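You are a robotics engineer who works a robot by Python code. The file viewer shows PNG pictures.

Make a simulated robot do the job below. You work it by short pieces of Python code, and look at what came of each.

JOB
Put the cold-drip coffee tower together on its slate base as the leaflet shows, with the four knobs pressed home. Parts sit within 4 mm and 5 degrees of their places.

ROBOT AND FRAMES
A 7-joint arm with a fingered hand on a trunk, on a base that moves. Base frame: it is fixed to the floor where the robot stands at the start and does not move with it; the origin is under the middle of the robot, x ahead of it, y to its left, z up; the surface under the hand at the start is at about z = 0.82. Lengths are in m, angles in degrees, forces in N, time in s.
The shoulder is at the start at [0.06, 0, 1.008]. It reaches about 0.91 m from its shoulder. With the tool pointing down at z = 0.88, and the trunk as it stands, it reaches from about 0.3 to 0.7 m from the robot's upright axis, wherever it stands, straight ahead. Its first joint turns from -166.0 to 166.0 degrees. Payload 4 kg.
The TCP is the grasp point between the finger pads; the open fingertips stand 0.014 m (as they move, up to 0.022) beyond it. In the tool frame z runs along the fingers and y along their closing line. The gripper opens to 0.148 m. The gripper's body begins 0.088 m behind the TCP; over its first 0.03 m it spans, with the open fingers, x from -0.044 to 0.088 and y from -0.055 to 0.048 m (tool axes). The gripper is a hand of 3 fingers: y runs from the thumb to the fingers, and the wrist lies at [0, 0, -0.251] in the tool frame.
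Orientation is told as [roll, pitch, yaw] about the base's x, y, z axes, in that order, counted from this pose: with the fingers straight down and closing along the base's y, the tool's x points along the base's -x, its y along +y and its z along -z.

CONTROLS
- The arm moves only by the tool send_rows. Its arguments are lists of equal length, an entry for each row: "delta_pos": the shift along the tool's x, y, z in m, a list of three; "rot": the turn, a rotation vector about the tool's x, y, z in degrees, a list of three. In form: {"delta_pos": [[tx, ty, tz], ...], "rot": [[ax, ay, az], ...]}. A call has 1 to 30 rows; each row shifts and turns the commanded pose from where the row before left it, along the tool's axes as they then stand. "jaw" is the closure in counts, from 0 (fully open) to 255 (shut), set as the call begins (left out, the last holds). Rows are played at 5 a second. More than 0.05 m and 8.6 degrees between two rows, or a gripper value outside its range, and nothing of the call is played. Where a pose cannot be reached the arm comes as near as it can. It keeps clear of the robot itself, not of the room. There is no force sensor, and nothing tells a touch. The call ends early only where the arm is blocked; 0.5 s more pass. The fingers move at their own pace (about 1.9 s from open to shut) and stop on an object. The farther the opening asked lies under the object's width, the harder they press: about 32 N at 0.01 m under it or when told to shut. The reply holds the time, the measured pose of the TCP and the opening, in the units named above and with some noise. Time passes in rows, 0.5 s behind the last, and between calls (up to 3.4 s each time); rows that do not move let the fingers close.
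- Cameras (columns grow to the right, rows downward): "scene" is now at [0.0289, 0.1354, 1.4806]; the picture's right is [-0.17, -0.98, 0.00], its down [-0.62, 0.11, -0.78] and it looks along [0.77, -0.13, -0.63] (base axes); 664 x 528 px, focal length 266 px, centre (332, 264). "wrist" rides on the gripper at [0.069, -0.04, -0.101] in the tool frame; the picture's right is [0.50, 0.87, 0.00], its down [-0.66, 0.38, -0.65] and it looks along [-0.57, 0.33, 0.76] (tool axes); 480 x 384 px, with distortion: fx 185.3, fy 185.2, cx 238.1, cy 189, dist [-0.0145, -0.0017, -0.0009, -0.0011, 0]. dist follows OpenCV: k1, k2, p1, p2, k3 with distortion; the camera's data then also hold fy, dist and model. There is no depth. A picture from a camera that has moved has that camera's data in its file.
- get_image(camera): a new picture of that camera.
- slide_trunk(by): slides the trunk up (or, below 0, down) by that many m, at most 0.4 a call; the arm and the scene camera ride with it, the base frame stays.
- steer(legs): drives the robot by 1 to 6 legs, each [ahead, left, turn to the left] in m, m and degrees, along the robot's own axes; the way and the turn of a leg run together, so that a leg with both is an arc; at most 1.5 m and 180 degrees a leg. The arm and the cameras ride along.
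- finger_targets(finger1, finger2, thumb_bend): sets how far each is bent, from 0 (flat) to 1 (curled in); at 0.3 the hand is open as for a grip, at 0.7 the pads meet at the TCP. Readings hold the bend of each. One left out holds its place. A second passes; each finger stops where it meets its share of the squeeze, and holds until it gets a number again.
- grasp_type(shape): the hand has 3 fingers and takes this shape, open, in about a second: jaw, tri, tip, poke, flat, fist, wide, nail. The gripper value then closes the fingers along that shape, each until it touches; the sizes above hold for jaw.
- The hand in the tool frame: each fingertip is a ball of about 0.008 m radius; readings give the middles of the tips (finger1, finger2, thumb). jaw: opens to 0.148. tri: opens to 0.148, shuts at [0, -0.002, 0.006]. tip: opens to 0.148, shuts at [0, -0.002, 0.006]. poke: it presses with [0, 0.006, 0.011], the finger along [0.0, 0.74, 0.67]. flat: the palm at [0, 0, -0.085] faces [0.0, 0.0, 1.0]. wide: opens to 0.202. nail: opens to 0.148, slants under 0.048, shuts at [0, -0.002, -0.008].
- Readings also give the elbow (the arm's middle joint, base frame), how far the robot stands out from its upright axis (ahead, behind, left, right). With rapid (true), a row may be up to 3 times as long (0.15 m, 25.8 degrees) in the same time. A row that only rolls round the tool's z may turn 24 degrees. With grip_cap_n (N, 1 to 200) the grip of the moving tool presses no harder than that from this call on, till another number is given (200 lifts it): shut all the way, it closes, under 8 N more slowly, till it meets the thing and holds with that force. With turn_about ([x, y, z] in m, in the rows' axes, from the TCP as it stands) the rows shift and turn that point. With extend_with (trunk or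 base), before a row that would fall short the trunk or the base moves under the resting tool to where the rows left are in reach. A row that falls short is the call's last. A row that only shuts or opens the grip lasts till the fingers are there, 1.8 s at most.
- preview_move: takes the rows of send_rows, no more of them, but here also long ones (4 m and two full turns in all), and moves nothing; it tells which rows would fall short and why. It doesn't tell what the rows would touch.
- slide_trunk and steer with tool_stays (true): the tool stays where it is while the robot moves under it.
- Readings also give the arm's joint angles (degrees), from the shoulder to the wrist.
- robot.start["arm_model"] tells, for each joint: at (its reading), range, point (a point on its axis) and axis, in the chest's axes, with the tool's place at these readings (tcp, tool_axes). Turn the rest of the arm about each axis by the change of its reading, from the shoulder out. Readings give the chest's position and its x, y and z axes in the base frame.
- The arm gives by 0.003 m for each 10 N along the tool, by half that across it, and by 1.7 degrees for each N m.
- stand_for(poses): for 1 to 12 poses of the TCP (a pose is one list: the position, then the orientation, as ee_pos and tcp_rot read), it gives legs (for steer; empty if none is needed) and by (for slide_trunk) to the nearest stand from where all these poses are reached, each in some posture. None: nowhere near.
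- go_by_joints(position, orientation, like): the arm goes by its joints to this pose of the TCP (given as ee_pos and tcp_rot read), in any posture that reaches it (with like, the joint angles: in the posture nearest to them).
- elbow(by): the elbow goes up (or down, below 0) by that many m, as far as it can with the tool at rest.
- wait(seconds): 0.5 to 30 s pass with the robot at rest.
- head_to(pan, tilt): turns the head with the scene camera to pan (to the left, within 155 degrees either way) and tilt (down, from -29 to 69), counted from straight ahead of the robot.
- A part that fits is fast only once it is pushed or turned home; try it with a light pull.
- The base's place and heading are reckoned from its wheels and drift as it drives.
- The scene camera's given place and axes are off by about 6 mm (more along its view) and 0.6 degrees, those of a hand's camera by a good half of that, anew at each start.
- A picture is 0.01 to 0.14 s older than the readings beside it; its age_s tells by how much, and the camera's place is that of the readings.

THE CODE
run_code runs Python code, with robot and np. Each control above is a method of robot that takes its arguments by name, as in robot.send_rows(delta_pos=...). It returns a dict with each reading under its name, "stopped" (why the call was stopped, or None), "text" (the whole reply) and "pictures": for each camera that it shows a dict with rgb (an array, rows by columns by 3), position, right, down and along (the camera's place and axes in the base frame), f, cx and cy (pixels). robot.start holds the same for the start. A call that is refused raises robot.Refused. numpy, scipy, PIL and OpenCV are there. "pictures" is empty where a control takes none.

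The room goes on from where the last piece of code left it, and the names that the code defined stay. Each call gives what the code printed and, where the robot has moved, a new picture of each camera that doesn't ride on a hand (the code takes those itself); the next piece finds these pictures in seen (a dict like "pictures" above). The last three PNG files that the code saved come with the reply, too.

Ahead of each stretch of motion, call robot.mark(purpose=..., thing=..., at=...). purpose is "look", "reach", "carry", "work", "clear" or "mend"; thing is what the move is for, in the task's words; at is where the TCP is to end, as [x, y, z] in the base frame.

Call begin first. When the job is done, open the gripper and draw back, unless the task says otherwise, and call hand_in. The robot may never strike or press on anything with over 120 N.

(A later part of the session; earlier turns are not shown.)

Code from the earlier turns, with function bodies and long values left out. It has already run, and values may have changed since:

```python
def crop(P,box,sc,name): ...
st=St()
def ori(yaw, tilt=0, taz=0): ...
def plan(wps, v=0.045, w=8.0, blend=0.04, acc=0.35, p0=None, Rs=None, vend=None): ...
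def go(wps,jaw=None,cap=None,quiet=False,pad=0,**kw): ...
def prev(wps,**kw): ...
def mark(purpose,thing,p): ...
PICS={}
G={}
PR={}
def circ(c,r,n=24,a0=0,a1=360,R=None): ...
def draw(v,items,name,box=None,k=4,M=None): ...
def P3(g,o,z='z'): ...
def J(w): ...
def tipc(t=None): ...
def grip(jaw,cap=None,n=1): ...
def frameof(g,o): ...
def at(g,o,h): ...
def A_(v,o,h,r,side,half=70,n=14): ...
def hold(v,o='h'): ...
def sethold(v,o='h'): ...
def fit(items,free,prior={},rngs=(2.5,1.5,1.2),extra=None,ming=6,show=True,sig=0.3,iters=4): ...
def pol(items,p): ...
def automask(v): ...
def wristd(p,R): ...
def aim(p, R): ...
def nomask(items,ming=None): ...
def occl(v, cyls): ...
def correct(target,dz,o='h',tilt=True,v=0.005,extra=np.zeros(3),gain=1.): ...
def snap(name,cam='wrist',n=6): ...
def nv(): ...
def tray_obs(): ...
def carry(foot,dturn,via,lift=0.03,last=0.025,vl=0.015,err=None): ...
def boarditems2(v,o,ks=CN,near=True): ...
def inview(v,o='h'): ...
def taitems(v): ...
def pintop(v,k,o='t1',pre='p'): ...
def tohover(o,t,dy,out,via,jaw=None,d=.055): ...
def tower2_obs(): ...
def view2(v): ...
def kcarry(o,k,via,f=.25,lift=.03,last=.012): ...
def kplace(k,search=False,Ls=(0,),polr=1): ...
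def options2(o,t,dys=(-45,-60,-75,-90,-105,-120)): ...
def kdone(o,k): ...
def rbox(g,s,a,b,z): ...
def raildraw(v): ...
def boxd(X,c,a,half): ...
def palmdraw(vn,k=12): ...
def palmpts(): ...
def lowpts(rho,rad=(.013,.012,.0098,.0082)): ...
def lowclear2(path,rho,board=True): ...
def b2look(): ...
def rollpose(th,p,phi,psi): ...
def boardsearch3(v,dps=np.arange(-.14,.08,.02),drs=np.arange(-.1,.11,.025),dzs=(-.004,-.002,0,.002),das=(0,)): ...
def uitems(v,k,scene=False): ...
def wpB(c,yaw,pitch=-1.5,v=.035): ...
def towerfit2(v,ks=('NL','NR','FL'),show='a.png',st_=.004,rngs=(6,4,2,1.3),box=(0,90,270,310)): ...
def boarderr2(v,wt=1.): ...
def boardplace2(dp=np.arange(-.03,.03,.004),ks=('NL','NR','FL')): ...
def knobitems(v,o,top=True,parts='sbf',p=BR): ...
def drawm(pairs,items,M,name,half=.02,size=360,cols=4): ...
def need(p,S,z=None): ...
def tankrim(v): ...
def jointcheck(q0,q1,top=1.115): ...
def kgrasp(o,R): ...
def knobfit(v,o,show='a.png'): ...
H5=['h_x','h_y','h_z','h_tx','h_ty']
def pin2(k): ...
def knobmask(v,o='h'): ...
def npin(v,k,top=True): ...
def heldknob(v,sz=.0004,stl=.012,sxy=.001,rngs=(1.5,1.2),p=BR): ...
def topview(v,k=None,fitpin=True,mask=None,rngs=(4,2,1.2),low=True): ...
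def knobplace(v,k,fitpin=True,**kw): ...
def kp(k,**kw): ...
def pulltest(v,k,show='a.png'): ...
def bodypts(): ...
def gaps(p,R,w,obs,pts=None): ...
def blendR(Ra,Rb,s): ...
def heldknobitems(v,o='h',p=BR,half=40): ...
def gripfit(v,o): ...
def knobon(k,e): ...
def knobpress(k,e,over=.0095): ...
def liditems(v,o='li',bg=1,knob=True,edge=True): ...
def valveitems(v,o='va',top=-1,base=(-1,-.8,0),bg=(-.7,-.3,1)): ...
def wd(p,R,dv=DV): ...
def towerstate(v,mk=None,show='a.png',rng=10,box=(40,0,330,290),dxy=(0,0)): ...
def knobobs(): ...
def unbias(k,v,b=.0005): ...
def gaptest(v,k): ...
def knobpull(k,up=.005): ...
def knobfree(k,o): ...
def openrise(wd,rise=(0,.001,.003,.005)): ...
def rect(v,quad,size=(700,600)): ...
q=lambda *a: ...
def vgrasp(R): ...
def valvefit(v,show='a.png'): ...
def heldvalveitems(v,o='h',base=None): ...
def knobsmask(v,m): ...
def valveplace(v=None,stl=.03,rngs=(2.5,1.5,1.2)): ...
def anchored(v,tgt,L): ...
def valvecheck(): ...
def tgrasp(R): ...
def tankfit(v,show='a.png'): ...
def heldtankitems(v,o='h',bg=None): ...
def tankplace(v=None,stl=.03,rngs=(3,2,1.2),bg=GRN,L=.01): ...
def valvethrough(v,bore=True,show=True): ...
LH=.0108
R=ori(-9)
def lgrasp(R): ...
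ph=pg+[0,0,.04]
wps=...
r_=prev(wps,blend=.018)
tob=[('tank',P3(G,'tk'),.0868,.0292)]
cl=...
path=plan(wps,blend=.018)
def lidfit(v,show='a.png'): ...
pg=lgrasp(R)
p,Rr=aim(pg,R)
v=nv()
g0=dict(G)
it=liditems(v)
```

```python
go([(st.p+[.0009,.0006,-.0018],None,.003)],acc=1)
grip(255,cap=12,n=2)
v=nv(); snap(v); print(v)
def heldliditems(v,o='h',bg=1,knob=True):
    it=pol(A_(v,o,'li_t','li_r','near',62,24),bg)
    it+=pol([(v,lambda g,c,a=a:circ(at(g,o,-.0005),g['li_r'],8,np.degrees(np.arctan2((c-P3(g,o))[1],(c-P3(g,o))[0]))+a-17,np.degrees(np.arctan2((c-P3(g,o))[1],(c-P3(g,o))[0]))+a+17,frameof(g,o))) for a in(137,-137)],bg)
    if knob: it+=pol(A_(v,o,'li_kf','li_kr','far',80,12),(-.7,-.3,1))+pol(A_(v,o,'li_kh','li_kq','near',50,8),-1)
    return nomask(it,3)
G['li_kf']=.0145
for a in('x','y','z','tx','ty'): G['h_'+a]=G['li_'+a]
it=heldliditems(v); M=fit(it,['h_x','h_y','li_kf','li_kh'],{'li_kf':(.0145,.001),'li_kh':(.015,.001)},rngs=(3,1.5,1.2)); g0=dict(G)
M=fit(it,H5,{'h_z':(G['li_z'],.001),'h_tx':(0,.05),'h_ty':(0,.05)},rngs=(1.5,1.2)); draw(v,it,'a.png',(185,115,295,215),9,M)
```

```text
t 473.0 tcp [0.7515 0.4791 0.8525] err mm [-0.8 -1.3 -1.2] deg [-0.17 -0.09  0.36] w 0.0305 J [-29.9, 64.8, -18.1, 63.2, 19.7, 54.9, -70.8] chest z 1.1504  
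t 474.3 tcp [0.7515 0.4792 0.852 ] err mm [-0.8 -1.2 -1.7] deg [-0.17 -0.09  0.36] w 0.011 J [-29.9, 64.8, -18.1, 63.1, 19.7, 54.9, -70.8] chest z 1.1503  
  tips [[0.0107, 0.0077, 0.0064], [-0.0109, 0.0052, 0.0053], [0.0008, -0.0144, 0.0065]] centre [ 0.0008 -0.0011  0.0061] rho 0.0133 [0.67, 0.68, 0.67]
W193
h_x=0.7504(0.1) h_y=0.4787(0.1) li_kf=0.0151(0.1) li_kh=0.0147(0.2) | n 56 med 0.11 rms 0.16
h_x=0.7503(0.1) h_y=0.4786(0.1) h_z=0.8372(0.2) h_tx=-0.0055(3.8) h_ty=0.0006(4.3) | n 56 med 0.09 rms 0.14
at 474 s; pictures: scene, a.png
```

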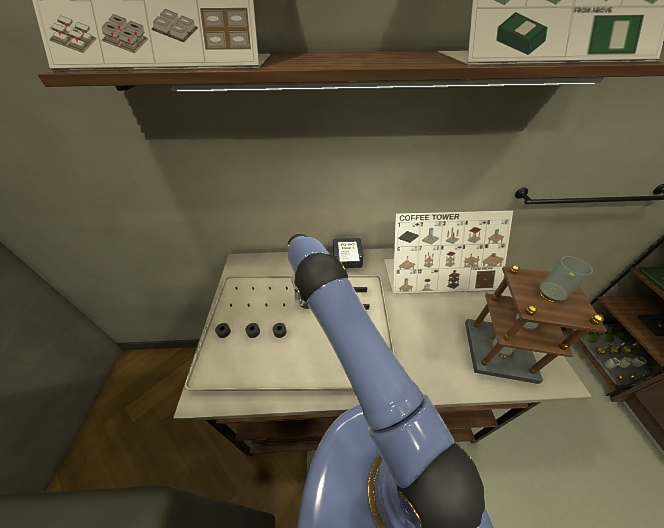

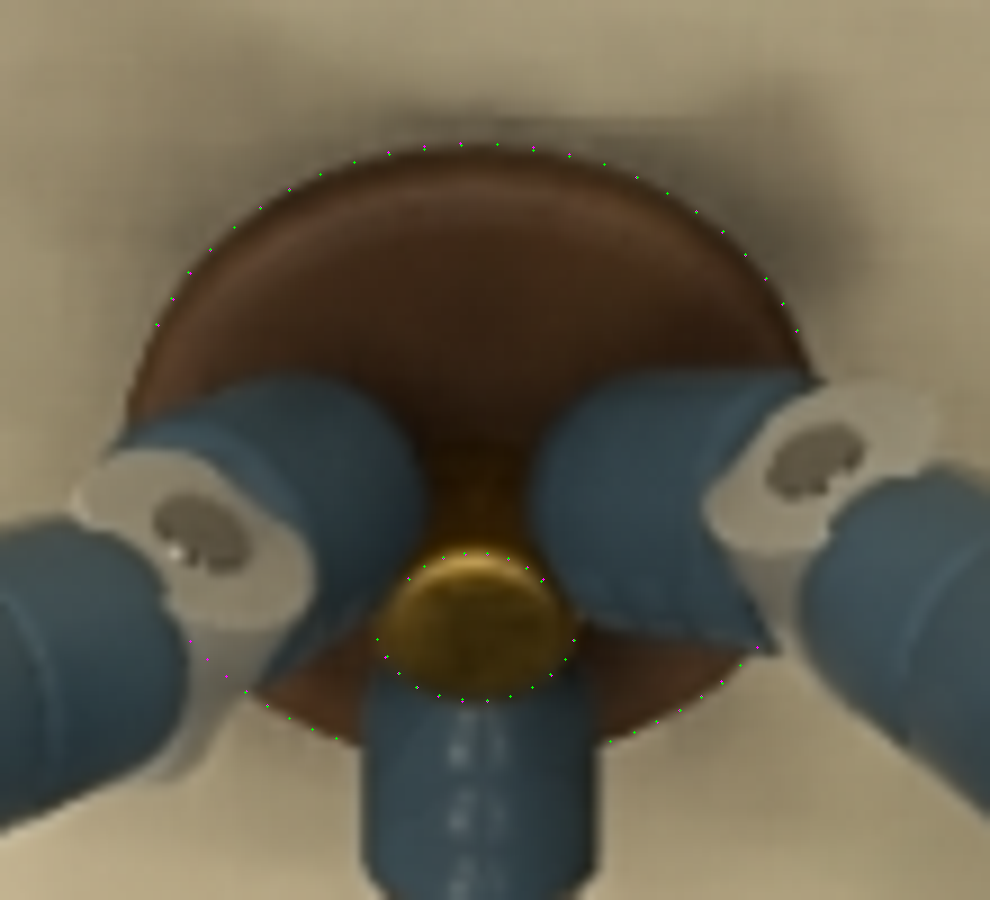

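```python
G.update(h_tx=0.,h_ty=0.); hold(v); st.hp0,st.ha0=st.hp.copy(),st.ha.copy()
RIM=at(G,'tk','taH'); foot=RIM+[0,0,.0065+.023]
wps=carry(foot,-71,[([.68,.38,1.0],.15),([.56,.08,1.25],.75)],lift=.025,last=.012,vl=.012,err=np.array([0.001,-.002,-.001]))
kw=dict(blend=.03); path=plan(wps,**kw)
tob=[('tank',P3(G,'tk'),.0868,.0292)]; lp=np.array([np.r_[st.hp+.0294*np.array([np.cos(t),np.sin(t),0])+[0,0,.0125],0] for t in np.radians(np.arange(0,360,30))])
print(len(path),[round(gaps(p,R_,.015,tob,lp)['tank']*1e3) for p,R_ in path],max(wristd(p,R_) for p,R_ in path))
r_=prev(wps,**kw)
assert 'every row is in reach' in r_['text'] and min(gaps(p,R_,.015,tob,lp)['tank'] for p,R_ in path)>.012
mark('carry','lid',RIM+[0,0,.0215])
go(wps,**kw)
v=nv(); snap(v); print(v,st.r['fingertips']); sethold(v)
it=heldliditems(v)+heldtankitems(v,'tk')+boarditems2(v,'t2',ks=()); draw(v,it,'a.png',(100,40,380,260),4)
```

```text
in hand: foot [ 0.0007 -0.0011  0.0153] axis [-0.0018 -0.0051 -1.    ]
max wrist dist 0.637
23 [661, 657, 647, 614, 574, 536, 499, 459, 419, 380, 341, 305, 270, 235, 201, 166, 127, 84, 45, 30, 29, 22, 18] 0.6363208541953231
23 rows: every row is in reach
fingertips at the last pose, as now bent (base frame): [[0.456, -0.313, 1.248], [0.451, -0.334, 1.248], [0.433, -0.32, 1.249]]
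t 479.4 tcp [ 0.5299 -0.1307  1.2545] err mm [-1.6  0.1 -1.1] deg [-0.15  0.28  0.3 ] w 0.0113 J [28.8, 38.0, -47.7, 47.4, 27.4, 103.2, -73.4] chest z 1.1505  
W194 [[0.0108, 0.0057, 0.0058], [-0.0102, 0.0064, 0.0052], [0.0008, -0.0144, 0.0065]]
at 479 s; pictures: scene, a.png
```

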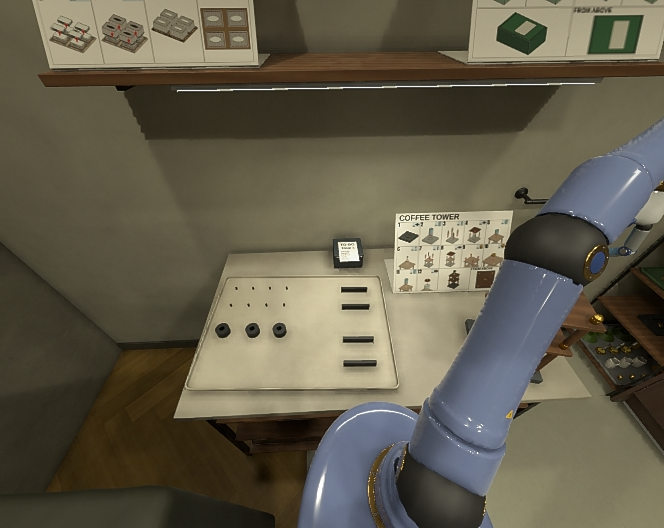

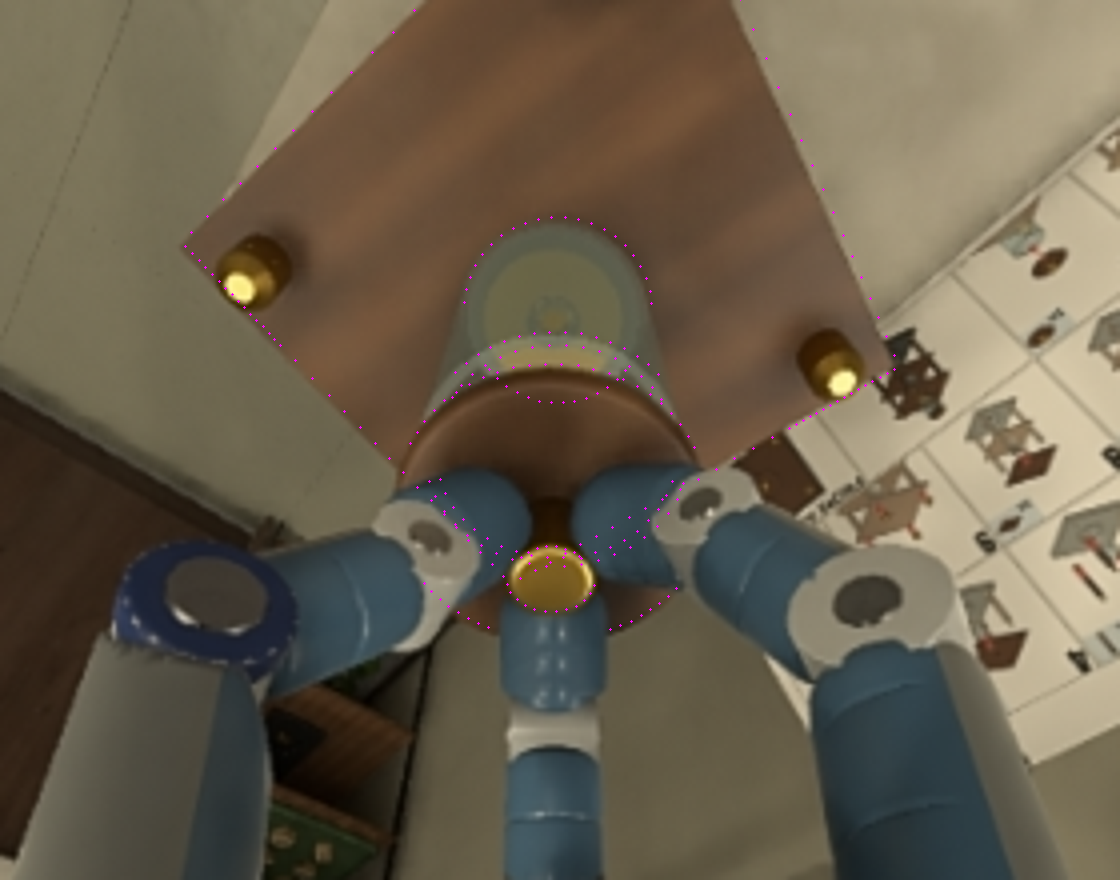

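```python
import inspect
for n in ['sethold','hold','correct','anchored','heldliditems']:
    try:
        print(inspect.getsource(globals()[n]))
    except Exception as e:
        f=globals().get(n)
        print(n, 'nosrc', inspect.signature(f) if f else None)
print(v, H5, PR)
print({k:round(x,4) for k,x in G.items() if k.startswith(('li_','tk_','ta_','taH','h_'))})
crop(PICS[v],(0,0,480,384),2.2,'a.png')
```

```text
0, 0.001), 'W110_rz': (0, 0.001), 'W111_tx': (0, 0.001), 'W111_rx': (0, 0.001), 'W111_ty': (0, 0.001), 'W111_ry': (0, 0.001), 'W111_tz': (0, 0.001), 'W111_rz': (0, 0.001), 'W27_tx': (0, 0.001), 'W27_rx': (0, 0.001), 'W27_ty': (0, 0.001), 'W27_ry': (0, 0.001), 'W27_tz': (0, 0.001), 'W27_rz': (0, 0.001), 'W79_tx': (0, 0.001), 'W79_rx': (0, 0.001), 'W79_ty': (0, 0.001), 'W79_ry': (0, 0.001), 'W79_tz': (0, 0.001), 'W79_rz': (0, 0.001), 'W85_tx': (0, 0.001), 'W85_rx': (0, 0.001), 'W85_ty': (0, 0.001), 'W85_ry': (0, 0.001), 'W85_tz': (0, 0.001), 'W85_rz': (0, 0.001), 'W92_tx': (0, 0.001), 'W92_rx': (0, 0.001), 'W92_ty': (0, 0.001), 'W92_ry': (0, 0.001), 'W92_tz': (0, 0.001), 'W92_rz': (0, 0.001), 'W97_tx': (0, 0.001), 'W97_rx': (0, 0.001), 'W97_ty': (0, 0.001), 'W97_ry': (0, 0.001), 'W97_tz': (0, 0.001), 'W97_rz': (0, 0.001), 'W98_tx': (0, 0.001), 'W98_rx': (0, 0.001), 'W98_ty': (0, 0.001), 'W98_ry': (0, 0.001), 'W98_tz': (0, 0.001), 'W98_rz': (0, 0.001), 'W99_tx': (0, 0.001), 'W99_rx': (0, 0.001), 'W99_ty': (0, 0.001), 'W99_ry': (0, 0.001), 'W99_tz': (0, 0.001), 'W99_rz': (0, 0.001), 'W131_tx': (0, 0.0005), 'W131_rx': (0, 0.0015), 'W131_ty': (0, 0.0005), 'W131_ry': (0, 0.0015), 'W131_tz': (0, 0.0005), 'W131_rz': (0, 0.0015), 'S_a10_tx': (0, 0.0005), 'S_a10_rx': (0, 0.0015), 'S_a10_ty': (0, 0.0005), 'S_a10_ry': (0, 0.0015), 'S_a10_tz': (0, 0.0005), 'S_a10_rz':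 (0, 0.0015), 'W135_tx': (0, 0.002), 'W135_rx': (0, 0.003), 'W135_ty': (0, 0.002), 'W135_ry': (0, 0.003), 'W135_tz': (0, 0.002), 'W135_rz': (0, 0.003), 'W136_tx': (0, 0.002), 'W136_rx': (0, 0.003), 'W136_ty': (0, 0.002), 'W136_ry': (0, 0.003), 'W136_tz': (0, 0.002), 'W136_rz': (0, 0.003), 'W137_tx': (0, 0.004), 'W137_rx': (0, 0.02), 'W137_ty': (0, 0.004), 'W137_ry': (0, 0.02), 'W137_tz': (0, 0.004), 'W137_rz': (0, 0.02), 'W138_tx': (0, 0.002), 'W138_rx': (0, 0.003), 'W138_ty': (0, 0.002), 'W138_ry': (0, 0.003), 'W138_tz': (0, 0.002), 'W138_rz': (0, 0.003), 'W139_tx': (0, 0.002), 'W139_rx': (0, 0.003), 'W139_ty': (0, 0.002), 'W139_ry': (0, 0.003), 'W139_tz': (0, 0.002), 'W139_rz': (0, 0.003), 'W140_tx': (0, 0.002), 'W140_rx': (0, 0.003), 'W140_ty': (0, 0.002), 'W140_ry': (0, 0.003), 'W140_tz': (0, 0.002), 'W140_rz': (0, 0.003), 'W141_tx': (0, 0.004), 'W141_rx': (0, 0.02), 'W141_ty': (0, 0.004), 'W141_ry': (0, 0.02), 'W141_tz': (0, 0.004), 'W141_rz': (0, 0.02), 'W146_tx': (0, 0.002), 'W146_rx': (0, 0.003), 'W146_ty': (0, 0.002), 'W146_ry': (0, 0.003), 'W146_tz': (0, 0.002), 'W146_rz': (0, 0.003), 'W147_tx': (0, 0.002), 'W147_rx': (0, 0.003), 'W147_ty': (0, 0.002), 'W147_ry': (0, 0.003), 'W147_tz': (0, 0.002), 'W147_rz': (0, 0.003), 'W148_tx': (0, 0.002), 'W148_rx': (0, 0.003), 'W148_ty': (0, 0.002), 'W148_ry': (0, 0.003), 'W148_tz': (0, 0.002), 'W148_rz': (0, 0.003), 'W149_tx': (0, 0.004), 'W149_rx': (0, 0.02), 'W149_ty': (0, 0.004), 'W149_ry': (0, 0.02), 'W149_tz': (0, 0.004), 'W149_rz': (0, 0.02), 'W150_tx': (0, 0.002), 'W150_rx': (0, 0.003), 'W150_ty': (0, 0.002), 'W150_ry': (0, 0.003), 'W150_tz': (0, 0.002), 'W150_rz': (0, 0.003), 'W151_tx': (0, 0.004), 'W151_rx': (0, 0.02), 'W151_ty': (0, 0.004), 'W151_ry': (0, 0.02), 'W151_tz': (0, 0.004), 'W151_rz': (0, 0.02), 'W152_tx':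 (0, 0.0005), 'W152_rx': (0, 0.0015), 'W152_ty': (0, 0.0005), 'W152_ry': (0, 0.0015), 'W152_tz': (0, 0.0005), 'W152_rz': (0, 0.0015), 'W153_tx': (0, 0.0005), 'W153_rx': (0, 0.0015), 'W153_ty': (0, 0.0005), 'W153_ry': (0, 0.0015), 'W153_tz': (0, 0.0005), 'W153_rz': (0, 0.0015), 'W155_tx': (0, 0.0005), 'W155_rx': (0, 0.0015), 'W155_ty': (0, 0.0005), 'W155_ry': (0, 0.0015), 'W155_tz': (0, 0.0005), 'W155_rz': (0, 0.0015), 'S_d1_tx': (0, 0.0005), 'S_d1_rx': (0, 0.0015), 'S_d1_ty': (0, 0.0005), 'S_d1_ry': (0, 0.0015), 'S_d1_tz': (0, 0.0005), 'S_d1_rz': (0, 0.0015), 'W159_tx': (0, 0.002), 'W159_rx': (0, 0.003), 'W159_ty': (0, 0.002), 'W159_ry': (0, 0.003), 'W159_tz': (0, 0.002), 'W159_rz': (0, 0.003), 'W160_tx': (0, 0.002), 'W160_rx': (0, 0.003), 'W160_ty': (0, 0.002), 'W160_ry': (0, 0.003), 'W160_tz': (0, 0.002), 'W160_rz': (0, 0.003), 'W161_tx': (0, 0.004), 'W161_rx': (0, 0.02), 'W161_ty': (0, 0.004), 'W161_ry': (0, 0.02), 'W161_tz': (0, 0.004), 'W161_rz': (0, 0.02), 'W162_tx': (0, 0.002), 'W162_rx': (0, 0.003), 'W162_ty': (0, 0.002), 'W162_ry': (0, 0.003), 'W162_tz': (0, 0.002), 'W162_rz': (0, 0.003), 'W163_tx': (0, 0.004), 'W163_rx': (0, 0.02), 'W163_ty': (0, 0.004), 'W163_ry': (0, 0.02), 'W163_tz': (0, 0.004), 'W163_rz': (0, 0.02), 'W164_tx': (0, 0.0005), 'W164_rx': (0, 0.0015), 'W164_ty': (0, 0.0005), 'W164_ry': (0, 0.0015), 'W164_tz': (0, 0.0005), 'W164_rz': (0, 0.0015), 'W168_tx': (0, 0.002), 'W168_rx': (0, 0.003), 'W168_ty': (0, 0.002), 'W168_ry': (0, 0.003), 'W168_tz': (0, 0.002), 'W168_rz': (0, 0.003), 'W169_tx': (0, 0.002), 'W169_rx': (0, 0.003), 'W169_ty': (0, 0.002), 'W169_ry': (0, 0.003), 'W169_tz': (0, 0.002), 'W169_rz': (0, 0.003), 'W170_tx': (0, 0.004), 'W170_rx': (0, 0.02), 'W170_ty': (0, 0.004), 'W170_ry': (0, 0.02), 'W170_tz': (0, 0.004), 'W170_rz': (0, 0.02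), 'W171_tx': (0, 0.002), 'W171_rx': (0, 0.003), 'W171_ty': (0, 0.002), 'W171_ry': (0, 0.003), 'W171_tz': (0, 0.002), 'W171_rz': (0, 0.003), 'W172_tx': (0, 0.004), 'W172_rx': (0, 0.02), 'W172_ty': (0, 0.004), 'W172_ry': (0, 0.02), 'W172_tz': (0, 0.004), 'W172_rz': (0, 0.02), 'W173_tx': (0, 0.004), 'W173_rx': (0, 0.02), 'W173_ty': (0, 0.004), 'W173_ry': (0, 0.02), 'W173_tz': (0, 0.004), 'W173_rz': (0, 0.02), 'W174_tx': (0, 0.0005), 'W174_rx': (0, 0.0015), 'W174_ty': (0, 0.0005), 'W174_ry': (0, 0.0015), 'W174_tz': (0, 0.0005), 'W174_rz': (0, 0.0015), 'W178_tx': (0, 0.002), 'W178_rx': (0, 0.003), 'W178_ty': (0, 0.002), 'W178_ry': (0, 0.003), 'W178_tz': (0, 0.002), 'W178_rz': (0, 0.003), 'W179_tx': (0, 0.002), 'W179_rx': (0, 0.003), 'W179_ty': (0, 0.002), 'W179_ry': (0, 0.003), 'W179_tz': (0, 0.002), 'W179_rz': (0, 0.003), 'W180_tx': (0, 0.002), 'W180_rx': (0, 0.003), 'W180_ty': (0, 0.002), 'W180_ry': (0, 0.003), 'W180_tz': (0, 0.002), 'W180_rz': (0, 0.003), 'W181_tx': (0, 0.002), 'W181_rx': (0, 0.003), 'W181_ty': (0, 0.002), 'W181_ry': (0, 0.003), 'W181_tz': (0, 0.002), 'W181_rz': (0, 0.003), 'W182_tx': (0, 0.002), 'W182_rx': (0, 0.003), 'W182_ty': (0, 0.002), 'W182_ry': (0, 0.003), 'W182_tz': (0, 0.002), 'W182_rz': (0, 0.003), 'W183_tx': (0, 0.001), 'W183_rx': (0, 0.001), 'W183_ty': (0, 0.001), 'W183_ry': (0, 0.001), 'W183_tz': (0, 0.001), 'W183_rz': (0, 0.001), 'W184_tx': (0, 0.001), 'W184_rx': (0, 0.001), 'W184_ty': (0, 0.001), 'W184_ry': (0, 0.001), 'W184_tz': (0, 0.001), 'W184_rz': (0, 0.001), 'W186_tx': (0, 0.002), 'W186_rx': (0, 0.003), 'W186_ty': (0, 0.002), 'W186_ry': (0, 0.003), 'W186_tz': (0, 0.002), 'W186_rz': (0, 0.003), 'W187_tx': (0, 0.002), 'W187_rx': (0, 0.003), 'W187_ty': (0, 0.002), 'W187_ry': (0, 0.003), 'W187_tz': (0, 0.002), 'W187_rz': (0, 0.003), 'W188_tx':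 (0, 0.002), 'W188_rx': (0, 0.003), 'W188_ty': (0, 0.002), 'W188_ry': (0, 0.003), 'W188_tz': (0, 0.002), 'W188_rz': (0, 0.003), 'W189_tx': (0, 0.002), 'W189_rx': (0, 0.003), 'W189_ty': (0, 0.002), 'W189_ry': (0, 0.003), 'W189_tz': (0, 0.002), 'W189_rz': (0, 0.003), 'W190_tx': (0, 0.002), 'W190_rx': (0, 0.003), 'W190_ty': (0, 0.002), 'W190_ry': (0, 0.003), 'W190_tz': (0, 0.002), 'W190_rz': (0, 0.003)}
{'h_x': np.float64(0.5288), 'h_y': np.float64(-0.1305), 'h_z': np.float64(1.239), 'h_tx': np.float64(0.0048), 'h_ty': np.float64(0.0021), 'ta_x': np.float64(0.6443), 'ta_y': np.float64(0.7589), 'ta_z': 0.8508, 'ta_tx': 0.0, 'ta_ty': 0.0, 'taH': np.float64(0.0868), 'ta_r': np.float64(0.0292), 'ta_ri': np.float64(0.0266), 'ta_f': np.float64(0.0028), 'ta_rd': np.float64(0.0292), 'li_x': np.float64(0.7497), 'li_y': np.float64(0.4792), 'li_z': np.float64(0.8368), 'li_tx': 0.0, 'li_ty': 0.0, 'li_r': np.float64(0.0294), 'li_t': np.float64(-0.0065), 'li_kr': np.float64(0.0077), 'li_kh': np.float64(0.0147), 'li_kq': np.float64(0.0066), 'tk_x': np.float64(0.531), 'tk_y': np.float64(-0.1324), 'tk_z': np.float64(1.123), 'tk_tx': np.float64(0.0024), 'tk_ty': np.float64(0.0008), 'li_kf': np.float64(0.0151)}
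at 479 s; pictures: a.png
```

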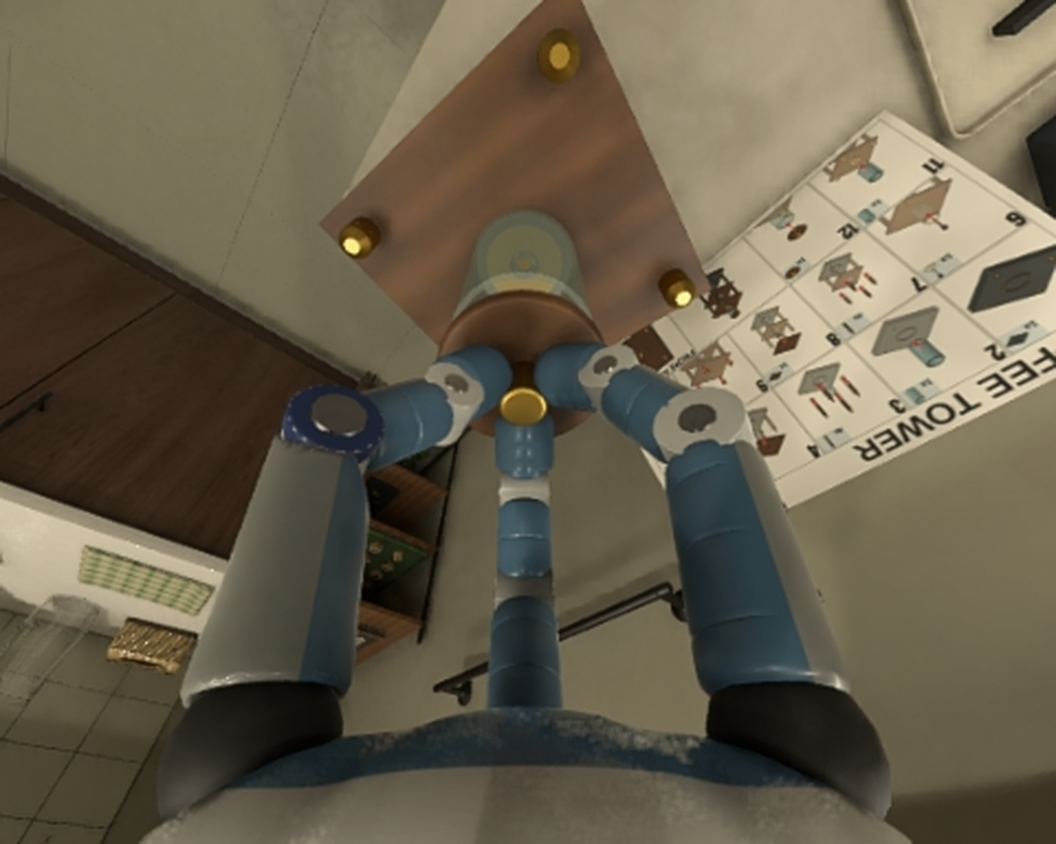

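```python
def lidfit(v,name='a.png'):
    st.hp,st.ha=st.hp0.copy(),st.ha0.copy(); sethold(v)
    pri={k:(G[k],s) for k,s in zip(H5,(.001,.001,.0005,.01,.01))}
    il=heldliditems(v); M=fit(il,H5,pri,rngs=(2.5,1.5,1.2),ming=3); hold(v)
    mk=knobsmask(v,occl(v,[(at(G,'h',-.013),at(G,'h',0),.031),(P3(G,'tk'),at(G,'tk','taH'),.031)]))
    it,M2=topview(v,None,mask=mk)
    ig=heldtankitems(v,'tk')
    draw(v,il+it+ig,name,(130,0,340,215),4,M+M2)
    return il,it,ig
il,it,ig=lidfit(v)
draw(v,il+ig,'b.png',(190,85,290,205),8)
h_raw=P3(G,'h').copy(); inview(v); print('lid raw',h_raw,'in view',P3(G,'h'),'RIM',RIM,'err mm',np.round((RIM-P3(G,'h'))*1e3,1),'tilt',np.degrees([G['h_tx'],G['h_ty']]))
```

```text
h_x=0.5290(0.1) h_y=-0.1309(0.1) h_z=1.2395(0.2) h_tx=-0.0115(3.8) h_ty=0.0291(4.3) | n 56 med 0.12 rms 0.23
in hand: foot [ 0.0003 -0.0009  0.0149] axis [ 0.0278 -0.0162 -0.9995]
W194_tx=0.0003(0.3) W194_ty=0.0015(0.4) W194_tz=0.0004(0.2) | n 78 med 0.06 rms 0.15
lid raw [ 0.529  -0.1309  1.2395] in view [ 0.5293 -0.1293  1.2399] RIM [ 0.5313 -0.1323  1.2098] err mm [  1.9  -3.  -30.1] tilt [-0.7026  1.5573]
at 479 s; pictures: a.png, b.png
```

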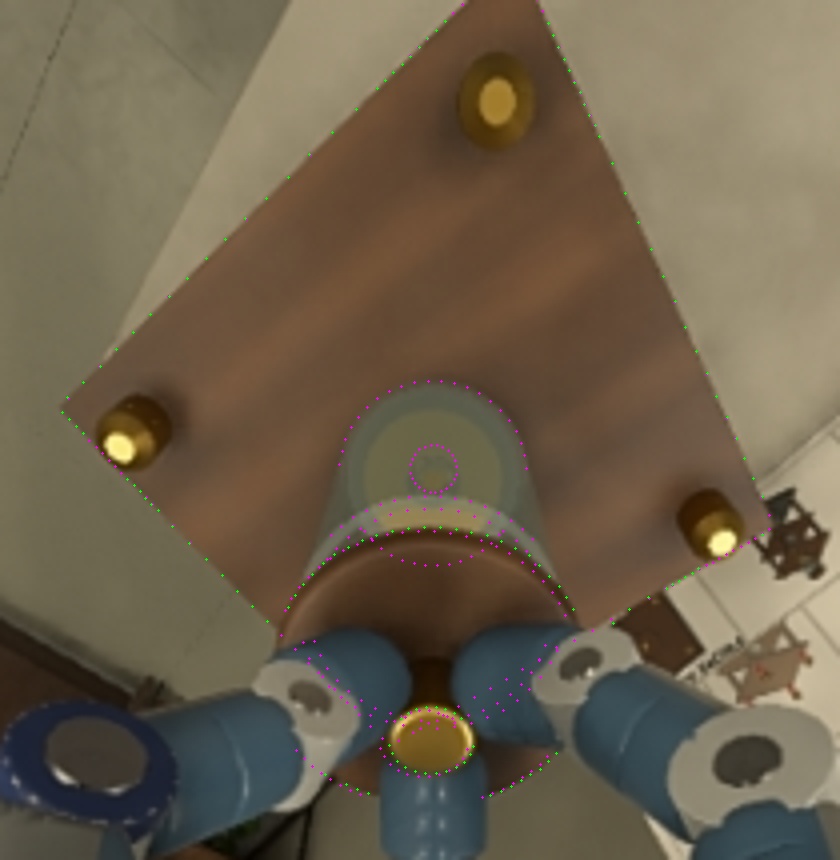

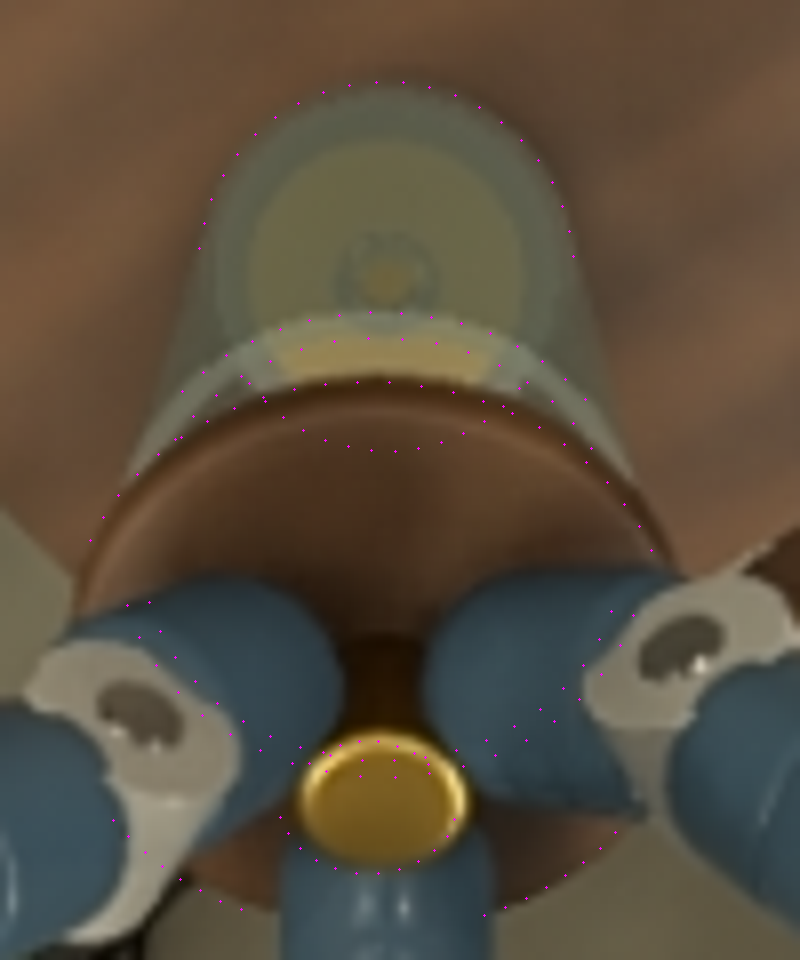

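```python
hfree=P3(G,'h').copy()
e=anchored(v,RIM,.0123)
G['h_x'],G['h_y']=(G['h_x']+hfree[0])/2,(G['h_y']+hfree[1])/2
print(P3(G,'h'), st.p, st.mp)
mark('carry','lid',np.array([RIM[0],RIM[1],1.2316]))
correct(RIM,.013,tilt=False,v=.005,gain=.9)
v=nv(); snap(v); print(v)
il,it,ig=lidfit(v)
draw(v,il+ig,'b.png',(190,85,290,205),8)
h_raw=P3(G,'h').copy(); inview(v); hfree=P3(G,'h').copy(); print('lid raw',h_raw,'in view',P3(G,'h'),'err mm',np.round((RIM-P3(G,'h'))*1e3,1),'tilt',np.degrees([G['h_tx'],G['h_ty']]))
e=anchored(v,RIM,.0123)
```

```text
anchored: target - tip mm [  2.2  -3.4 -17.4] base above 29.7 tilt [0.22 0.  ]
[ 0.5292 -0.1291  1.2394] [ 0.5315 -0.1308  1.2556] [ 0.5301 -0.131   1.2543]
shift mm [  1.8  -2.9 -13. ] turn deg 0.00
t 480.5 tcp [ 0.5338 -0.1331  1.2397] err mm [ 0.5  0.6 -2.9] deg [-0.25  0.27  0.3 ] w 0.0113 J [27.9, 38.1, -47.6, 50.2, 27.0, 100.6, -73.7] chest z 1.1505  
W195
h_x=0.5328(0.1) h_y=-0.1333(0.1) h_z=1.2248(0.2) h_tx=-0.0136(3.8) h_ty=0.0290(4.3) | n 56 med 0.12 rms 0.24
in hand: foot [ 0.0003 -0.0009  0.0149] axis [ 0.0277 -0.0172 -0.9995]
W195_tx=-0.0005(0.3) W195_ty=0.0019(0.4) W195_tz=0.0011(0.2) | n 70 med 0.07 rms 0.14
lid raw [ 0.5328 -0.1333  1.2248] in view [ 0.5323 -0.1314  1.2259] err mm [ -1.1  -0.9 -16.2] tilt [-0.844   1.5599]
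anchored: target - tip mm [-0.8 -1.3 -3.4] base above 15.7 tilt [0.13 0.02]
at 480 s; pictures: scene, a.png, b.png
```

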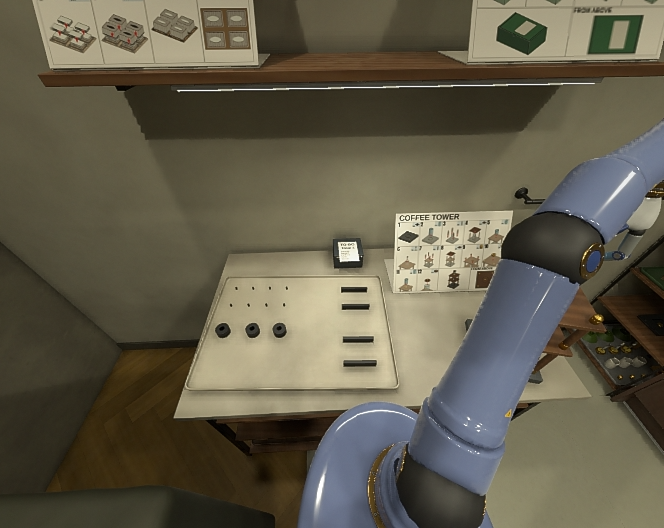

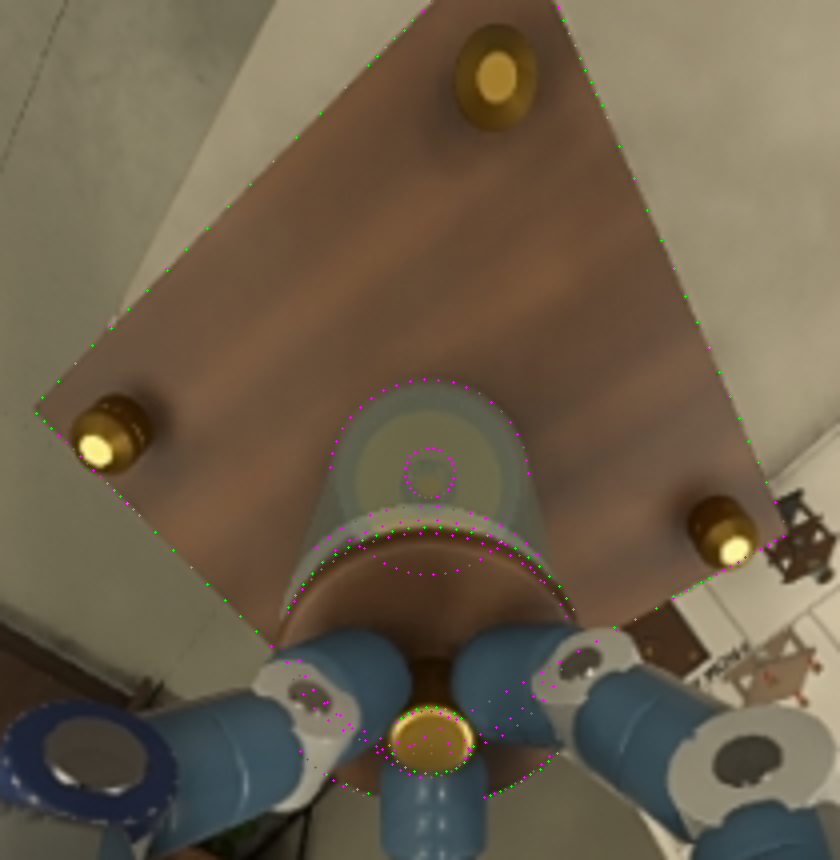

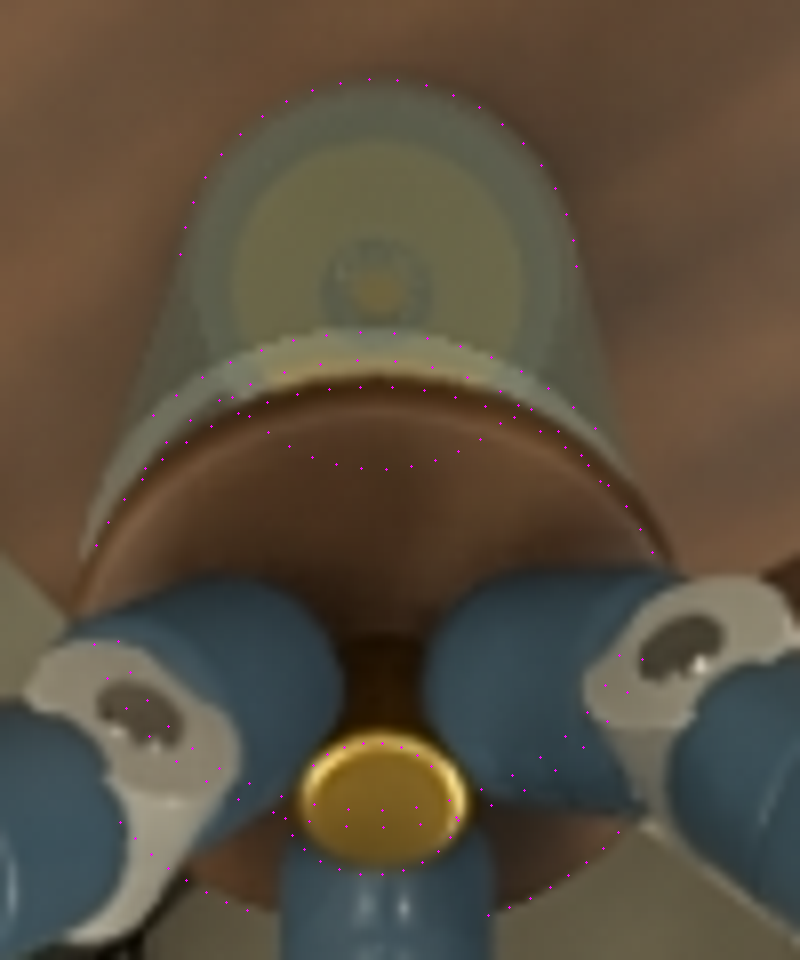

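```python
def rimfit(v,name='a.png'):
    for a in('x','y','z','tx','ty'): G['tq_'+a]=G['tk_'+a]
    ir=nomask(pol(A_(v,'tq','taH','ta_r','near',58,26),-1),2.)
    M=fit(ir,['tq_x','tq_y'],{},rngs=(2,1.5,1.2),ming=2,show=True)
    print('rim from this view',at(G,'tq','taH'),' - RIM mm',np.round((at(G,'tq','taH')-RIM)*1e3,1))
    draw(v,ir,name,(190,85,290,205),8,M)
    return at(G,'tq','taH')
rq=rimfit(v)
rq0=rimfit('W194','b.png')
```

```text
tq_x=0.5307(0.1) tq_y=-0.1323(0.1) | n 26 med 0.11 rms 0.24
rim from this view [ 0.5309 -0.1322  1.2098]  - RIM mm [-0.4  0.1  0. ]
tq_x=0.5308(0.1) tq_y=-0.1323(0.1) | n 26 med 0.12 rms 0.14
rim from this view [ 0.531  -0.1322  1.2098]  - RIM mm [-0.2  0.1  0. ]
at 480 s; pictures: a.png, b.png
```

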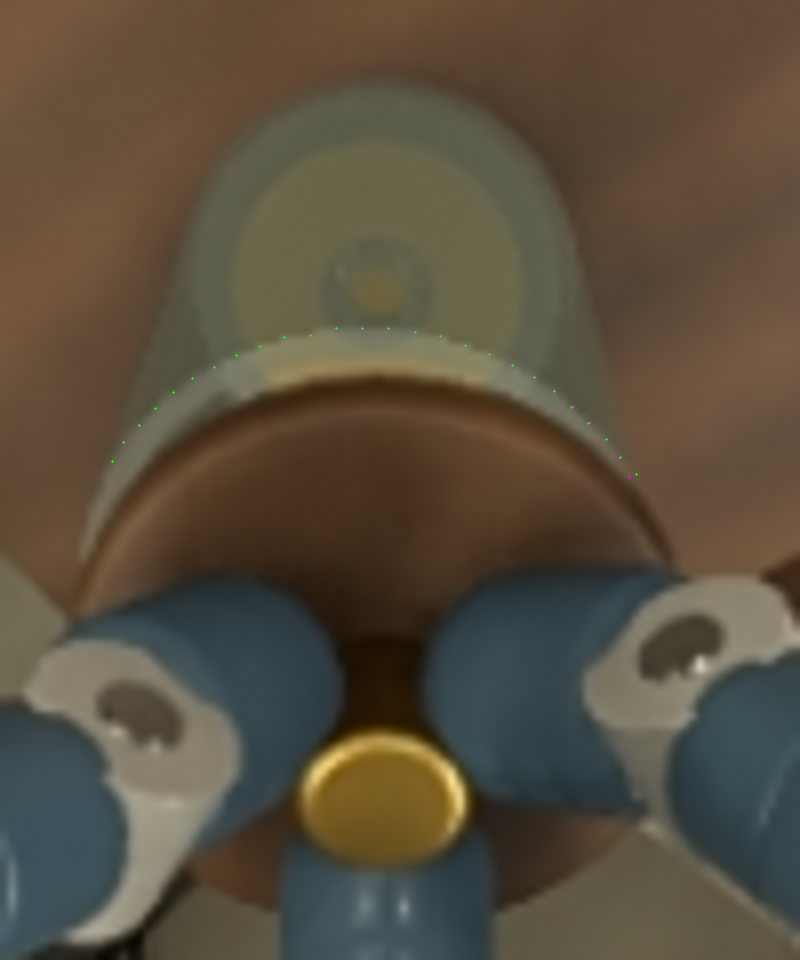

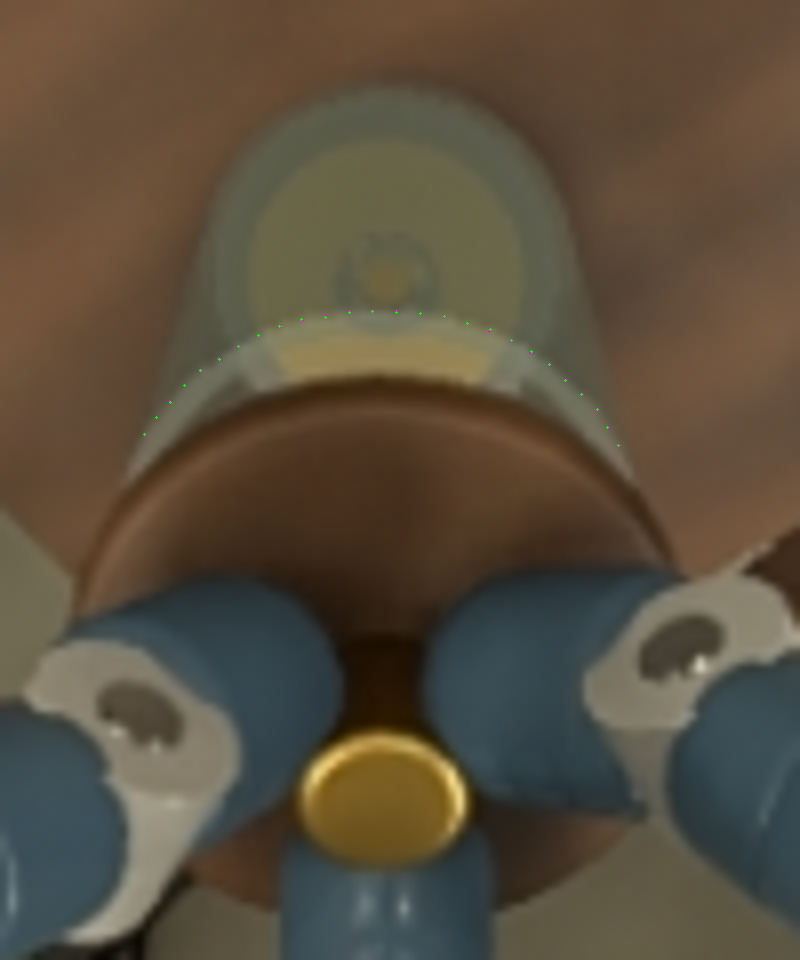

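```python
RIM2=np.array([.5310,-.1322,1.2098])
G['h_x'],G['h_y']=(G['h_x']+hfree[0])/2,(G['h_y']+hfree[1])/2
correct(RIM2,.002,tilt=False,v=.003,gain=.9)
v=nv(); snap(v); print(v)
def lidcheck(v):
    global hfree
    il,it,ig=lidfit(v)
    rq=rimfit(v,'b.png')
    inview(v); hfree=P3(G,'h').copy(); print('lid in view',P3(G,'h'),'err mm',np.round((RIM2-P3(G,'h'))*1e3,1),'tilt',np.degrees([G['h_tx'],G['h_ty']]))
    return anchored(v,RIM2,.0123)
e=lidcheck(v)
```

```text
shift mm [-1.1 -0.9 -2. ] turn deg 0.00
t 480.9 tcp [ 0.5324 -0.1345  1.239 ] err mm [ 0.2  0.1 -1.6] deg [-0.15  0.28  0.3 ] w 0.0112 J [28.0, 38.1, -47.5, 50.5, 27.0, 100.3, -73.9] chest z 1.1505  
W196
h_x=0.5310(0.1) h_y=-0.1352(0.1) h_z=1.2237(0.2) h_tx=-0.0082(3.7) h_ty=0.0215(4.4) | n 55 med 0.11 rms 0.20
in hand: foot [ 0.0001 -0.0011  0.015 ] axis [ 0.02   -0.0133 -0.9997]
W196_tx=0.0003(0.3) W196_ty=0.0021(0.4) W196_tz=0.0006(0.1) | n 72 med 0.07 rms 0.15
tq_x=0.5308(0.1) tq_y=-0.1325(0.1) | n 26 med 0.10 rms 0.13
rim from this view [ 0.531  -0.1324  1.2098]  - RIM mm [-0.3 -0.1  0. ]
lid in view [ 0.5313 -0.133   1.2243] err mm [ -0.3   0.8 -14.5] tilt [-0.5048  1.1193]
anchored: target - tip mm [-0.2  0.2 -1.9] base above 14.2 tilt [ 0.18 -0.03]
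at 481 s; pictures: scene, a.png, b.png
```

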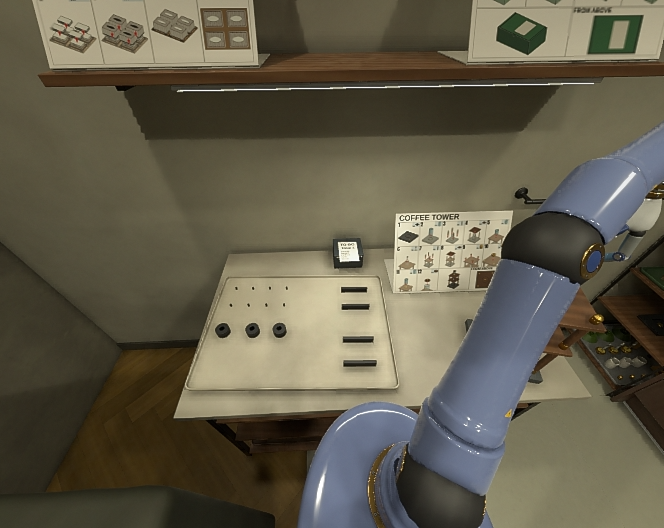

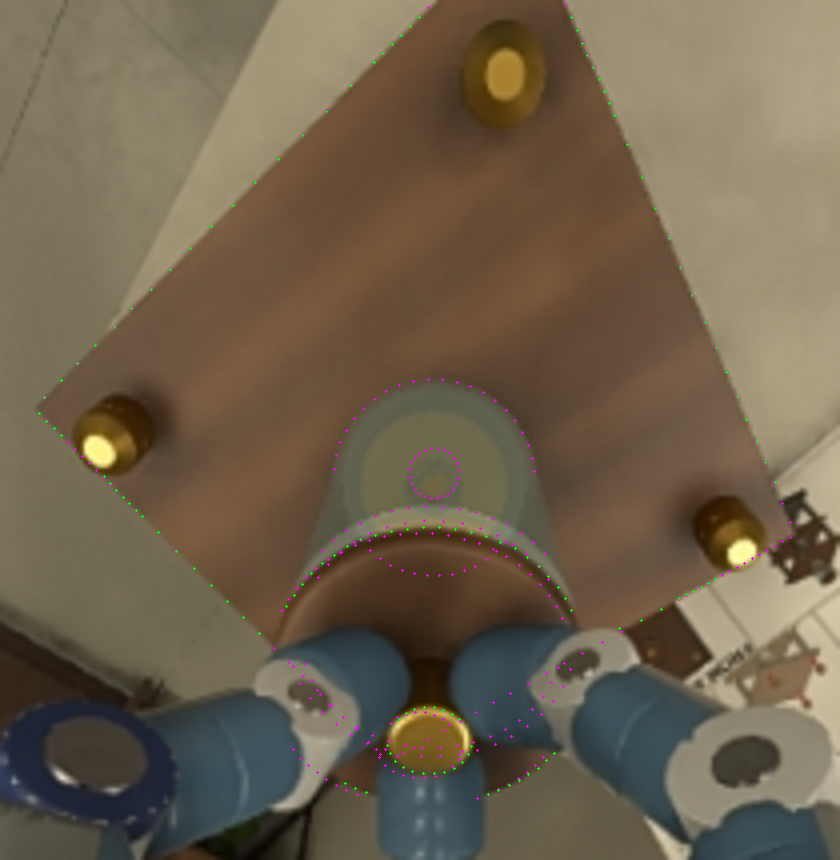

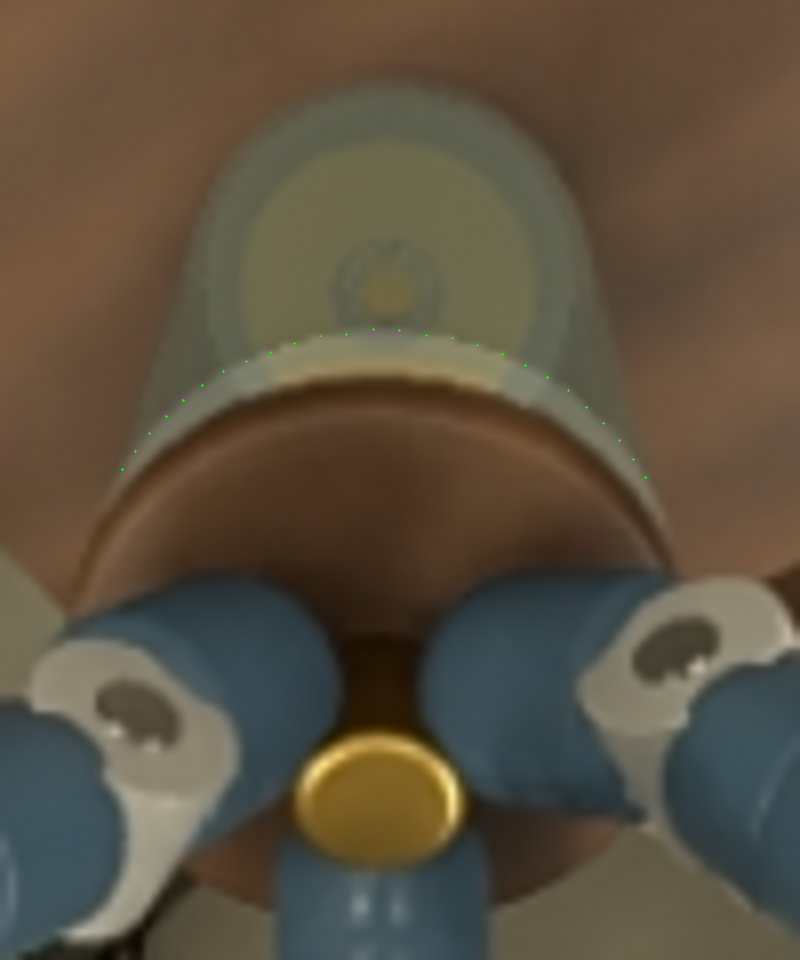

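```python
G['h_x'],G['h_y']=(G['h_x']+hfree[0])/2,(G['h_y']+hfree[1])/2
correct(RIM2,.0045,tilt=False,v=.002,gain=.7)
v=nv(); snap(v); print(v)
e=lidcheck(v)
```

```text
shift mm [-0.2  0.4 -4.5] turn deg 0.00
t 482.0 tcp [ 0.5319 -0.1347  1.2352] err mm [-0.2 -0.4 -0.9] deg [-0.15  0.28  0.3 ] w 0.0112 J [27.9, 38.1, -47.5, 51.0, 27.0, 99.8, -74.0] chest z 1.1505  
W197
h_x=0.5309(0.1) h_y=-0.1351(0.1) h_z=1.2203(0.2) h_tx=-0.0071(3.8) h_ty=0.0211(4.4) | n 55 med 0.11 rms 0.21
in hand: foot [ 0.     -0.0011  0.0151] axis [ 0.0191 -0.0124 -0.9997]
W197_tx=0.0006(0.3) W197_ty=0.0011(0.4) W197_tz=0.0006(0.1) | n 69 med 0.07 rms 0.13
tq_x=0.5313(0.1) tq_y=-0.1337(0.1) | n 25 med 0.19 rms 0.27
rim from this view [ 0.5315 -0.1337  1.2098]  - RIM mm [ 0.2 -1.4  0. ]
lid in view [ 0.5315 -0.134   1.2208] err mm [ -0.5   1.8 -11. ] tilt [-0.4468  1.1203]
anchored: target - tip mm [-0.4  1.1  1.4] base above 10.9 tilt [0.17 0.02]
at 482 s; pictures: scene, a.png, b.png
```

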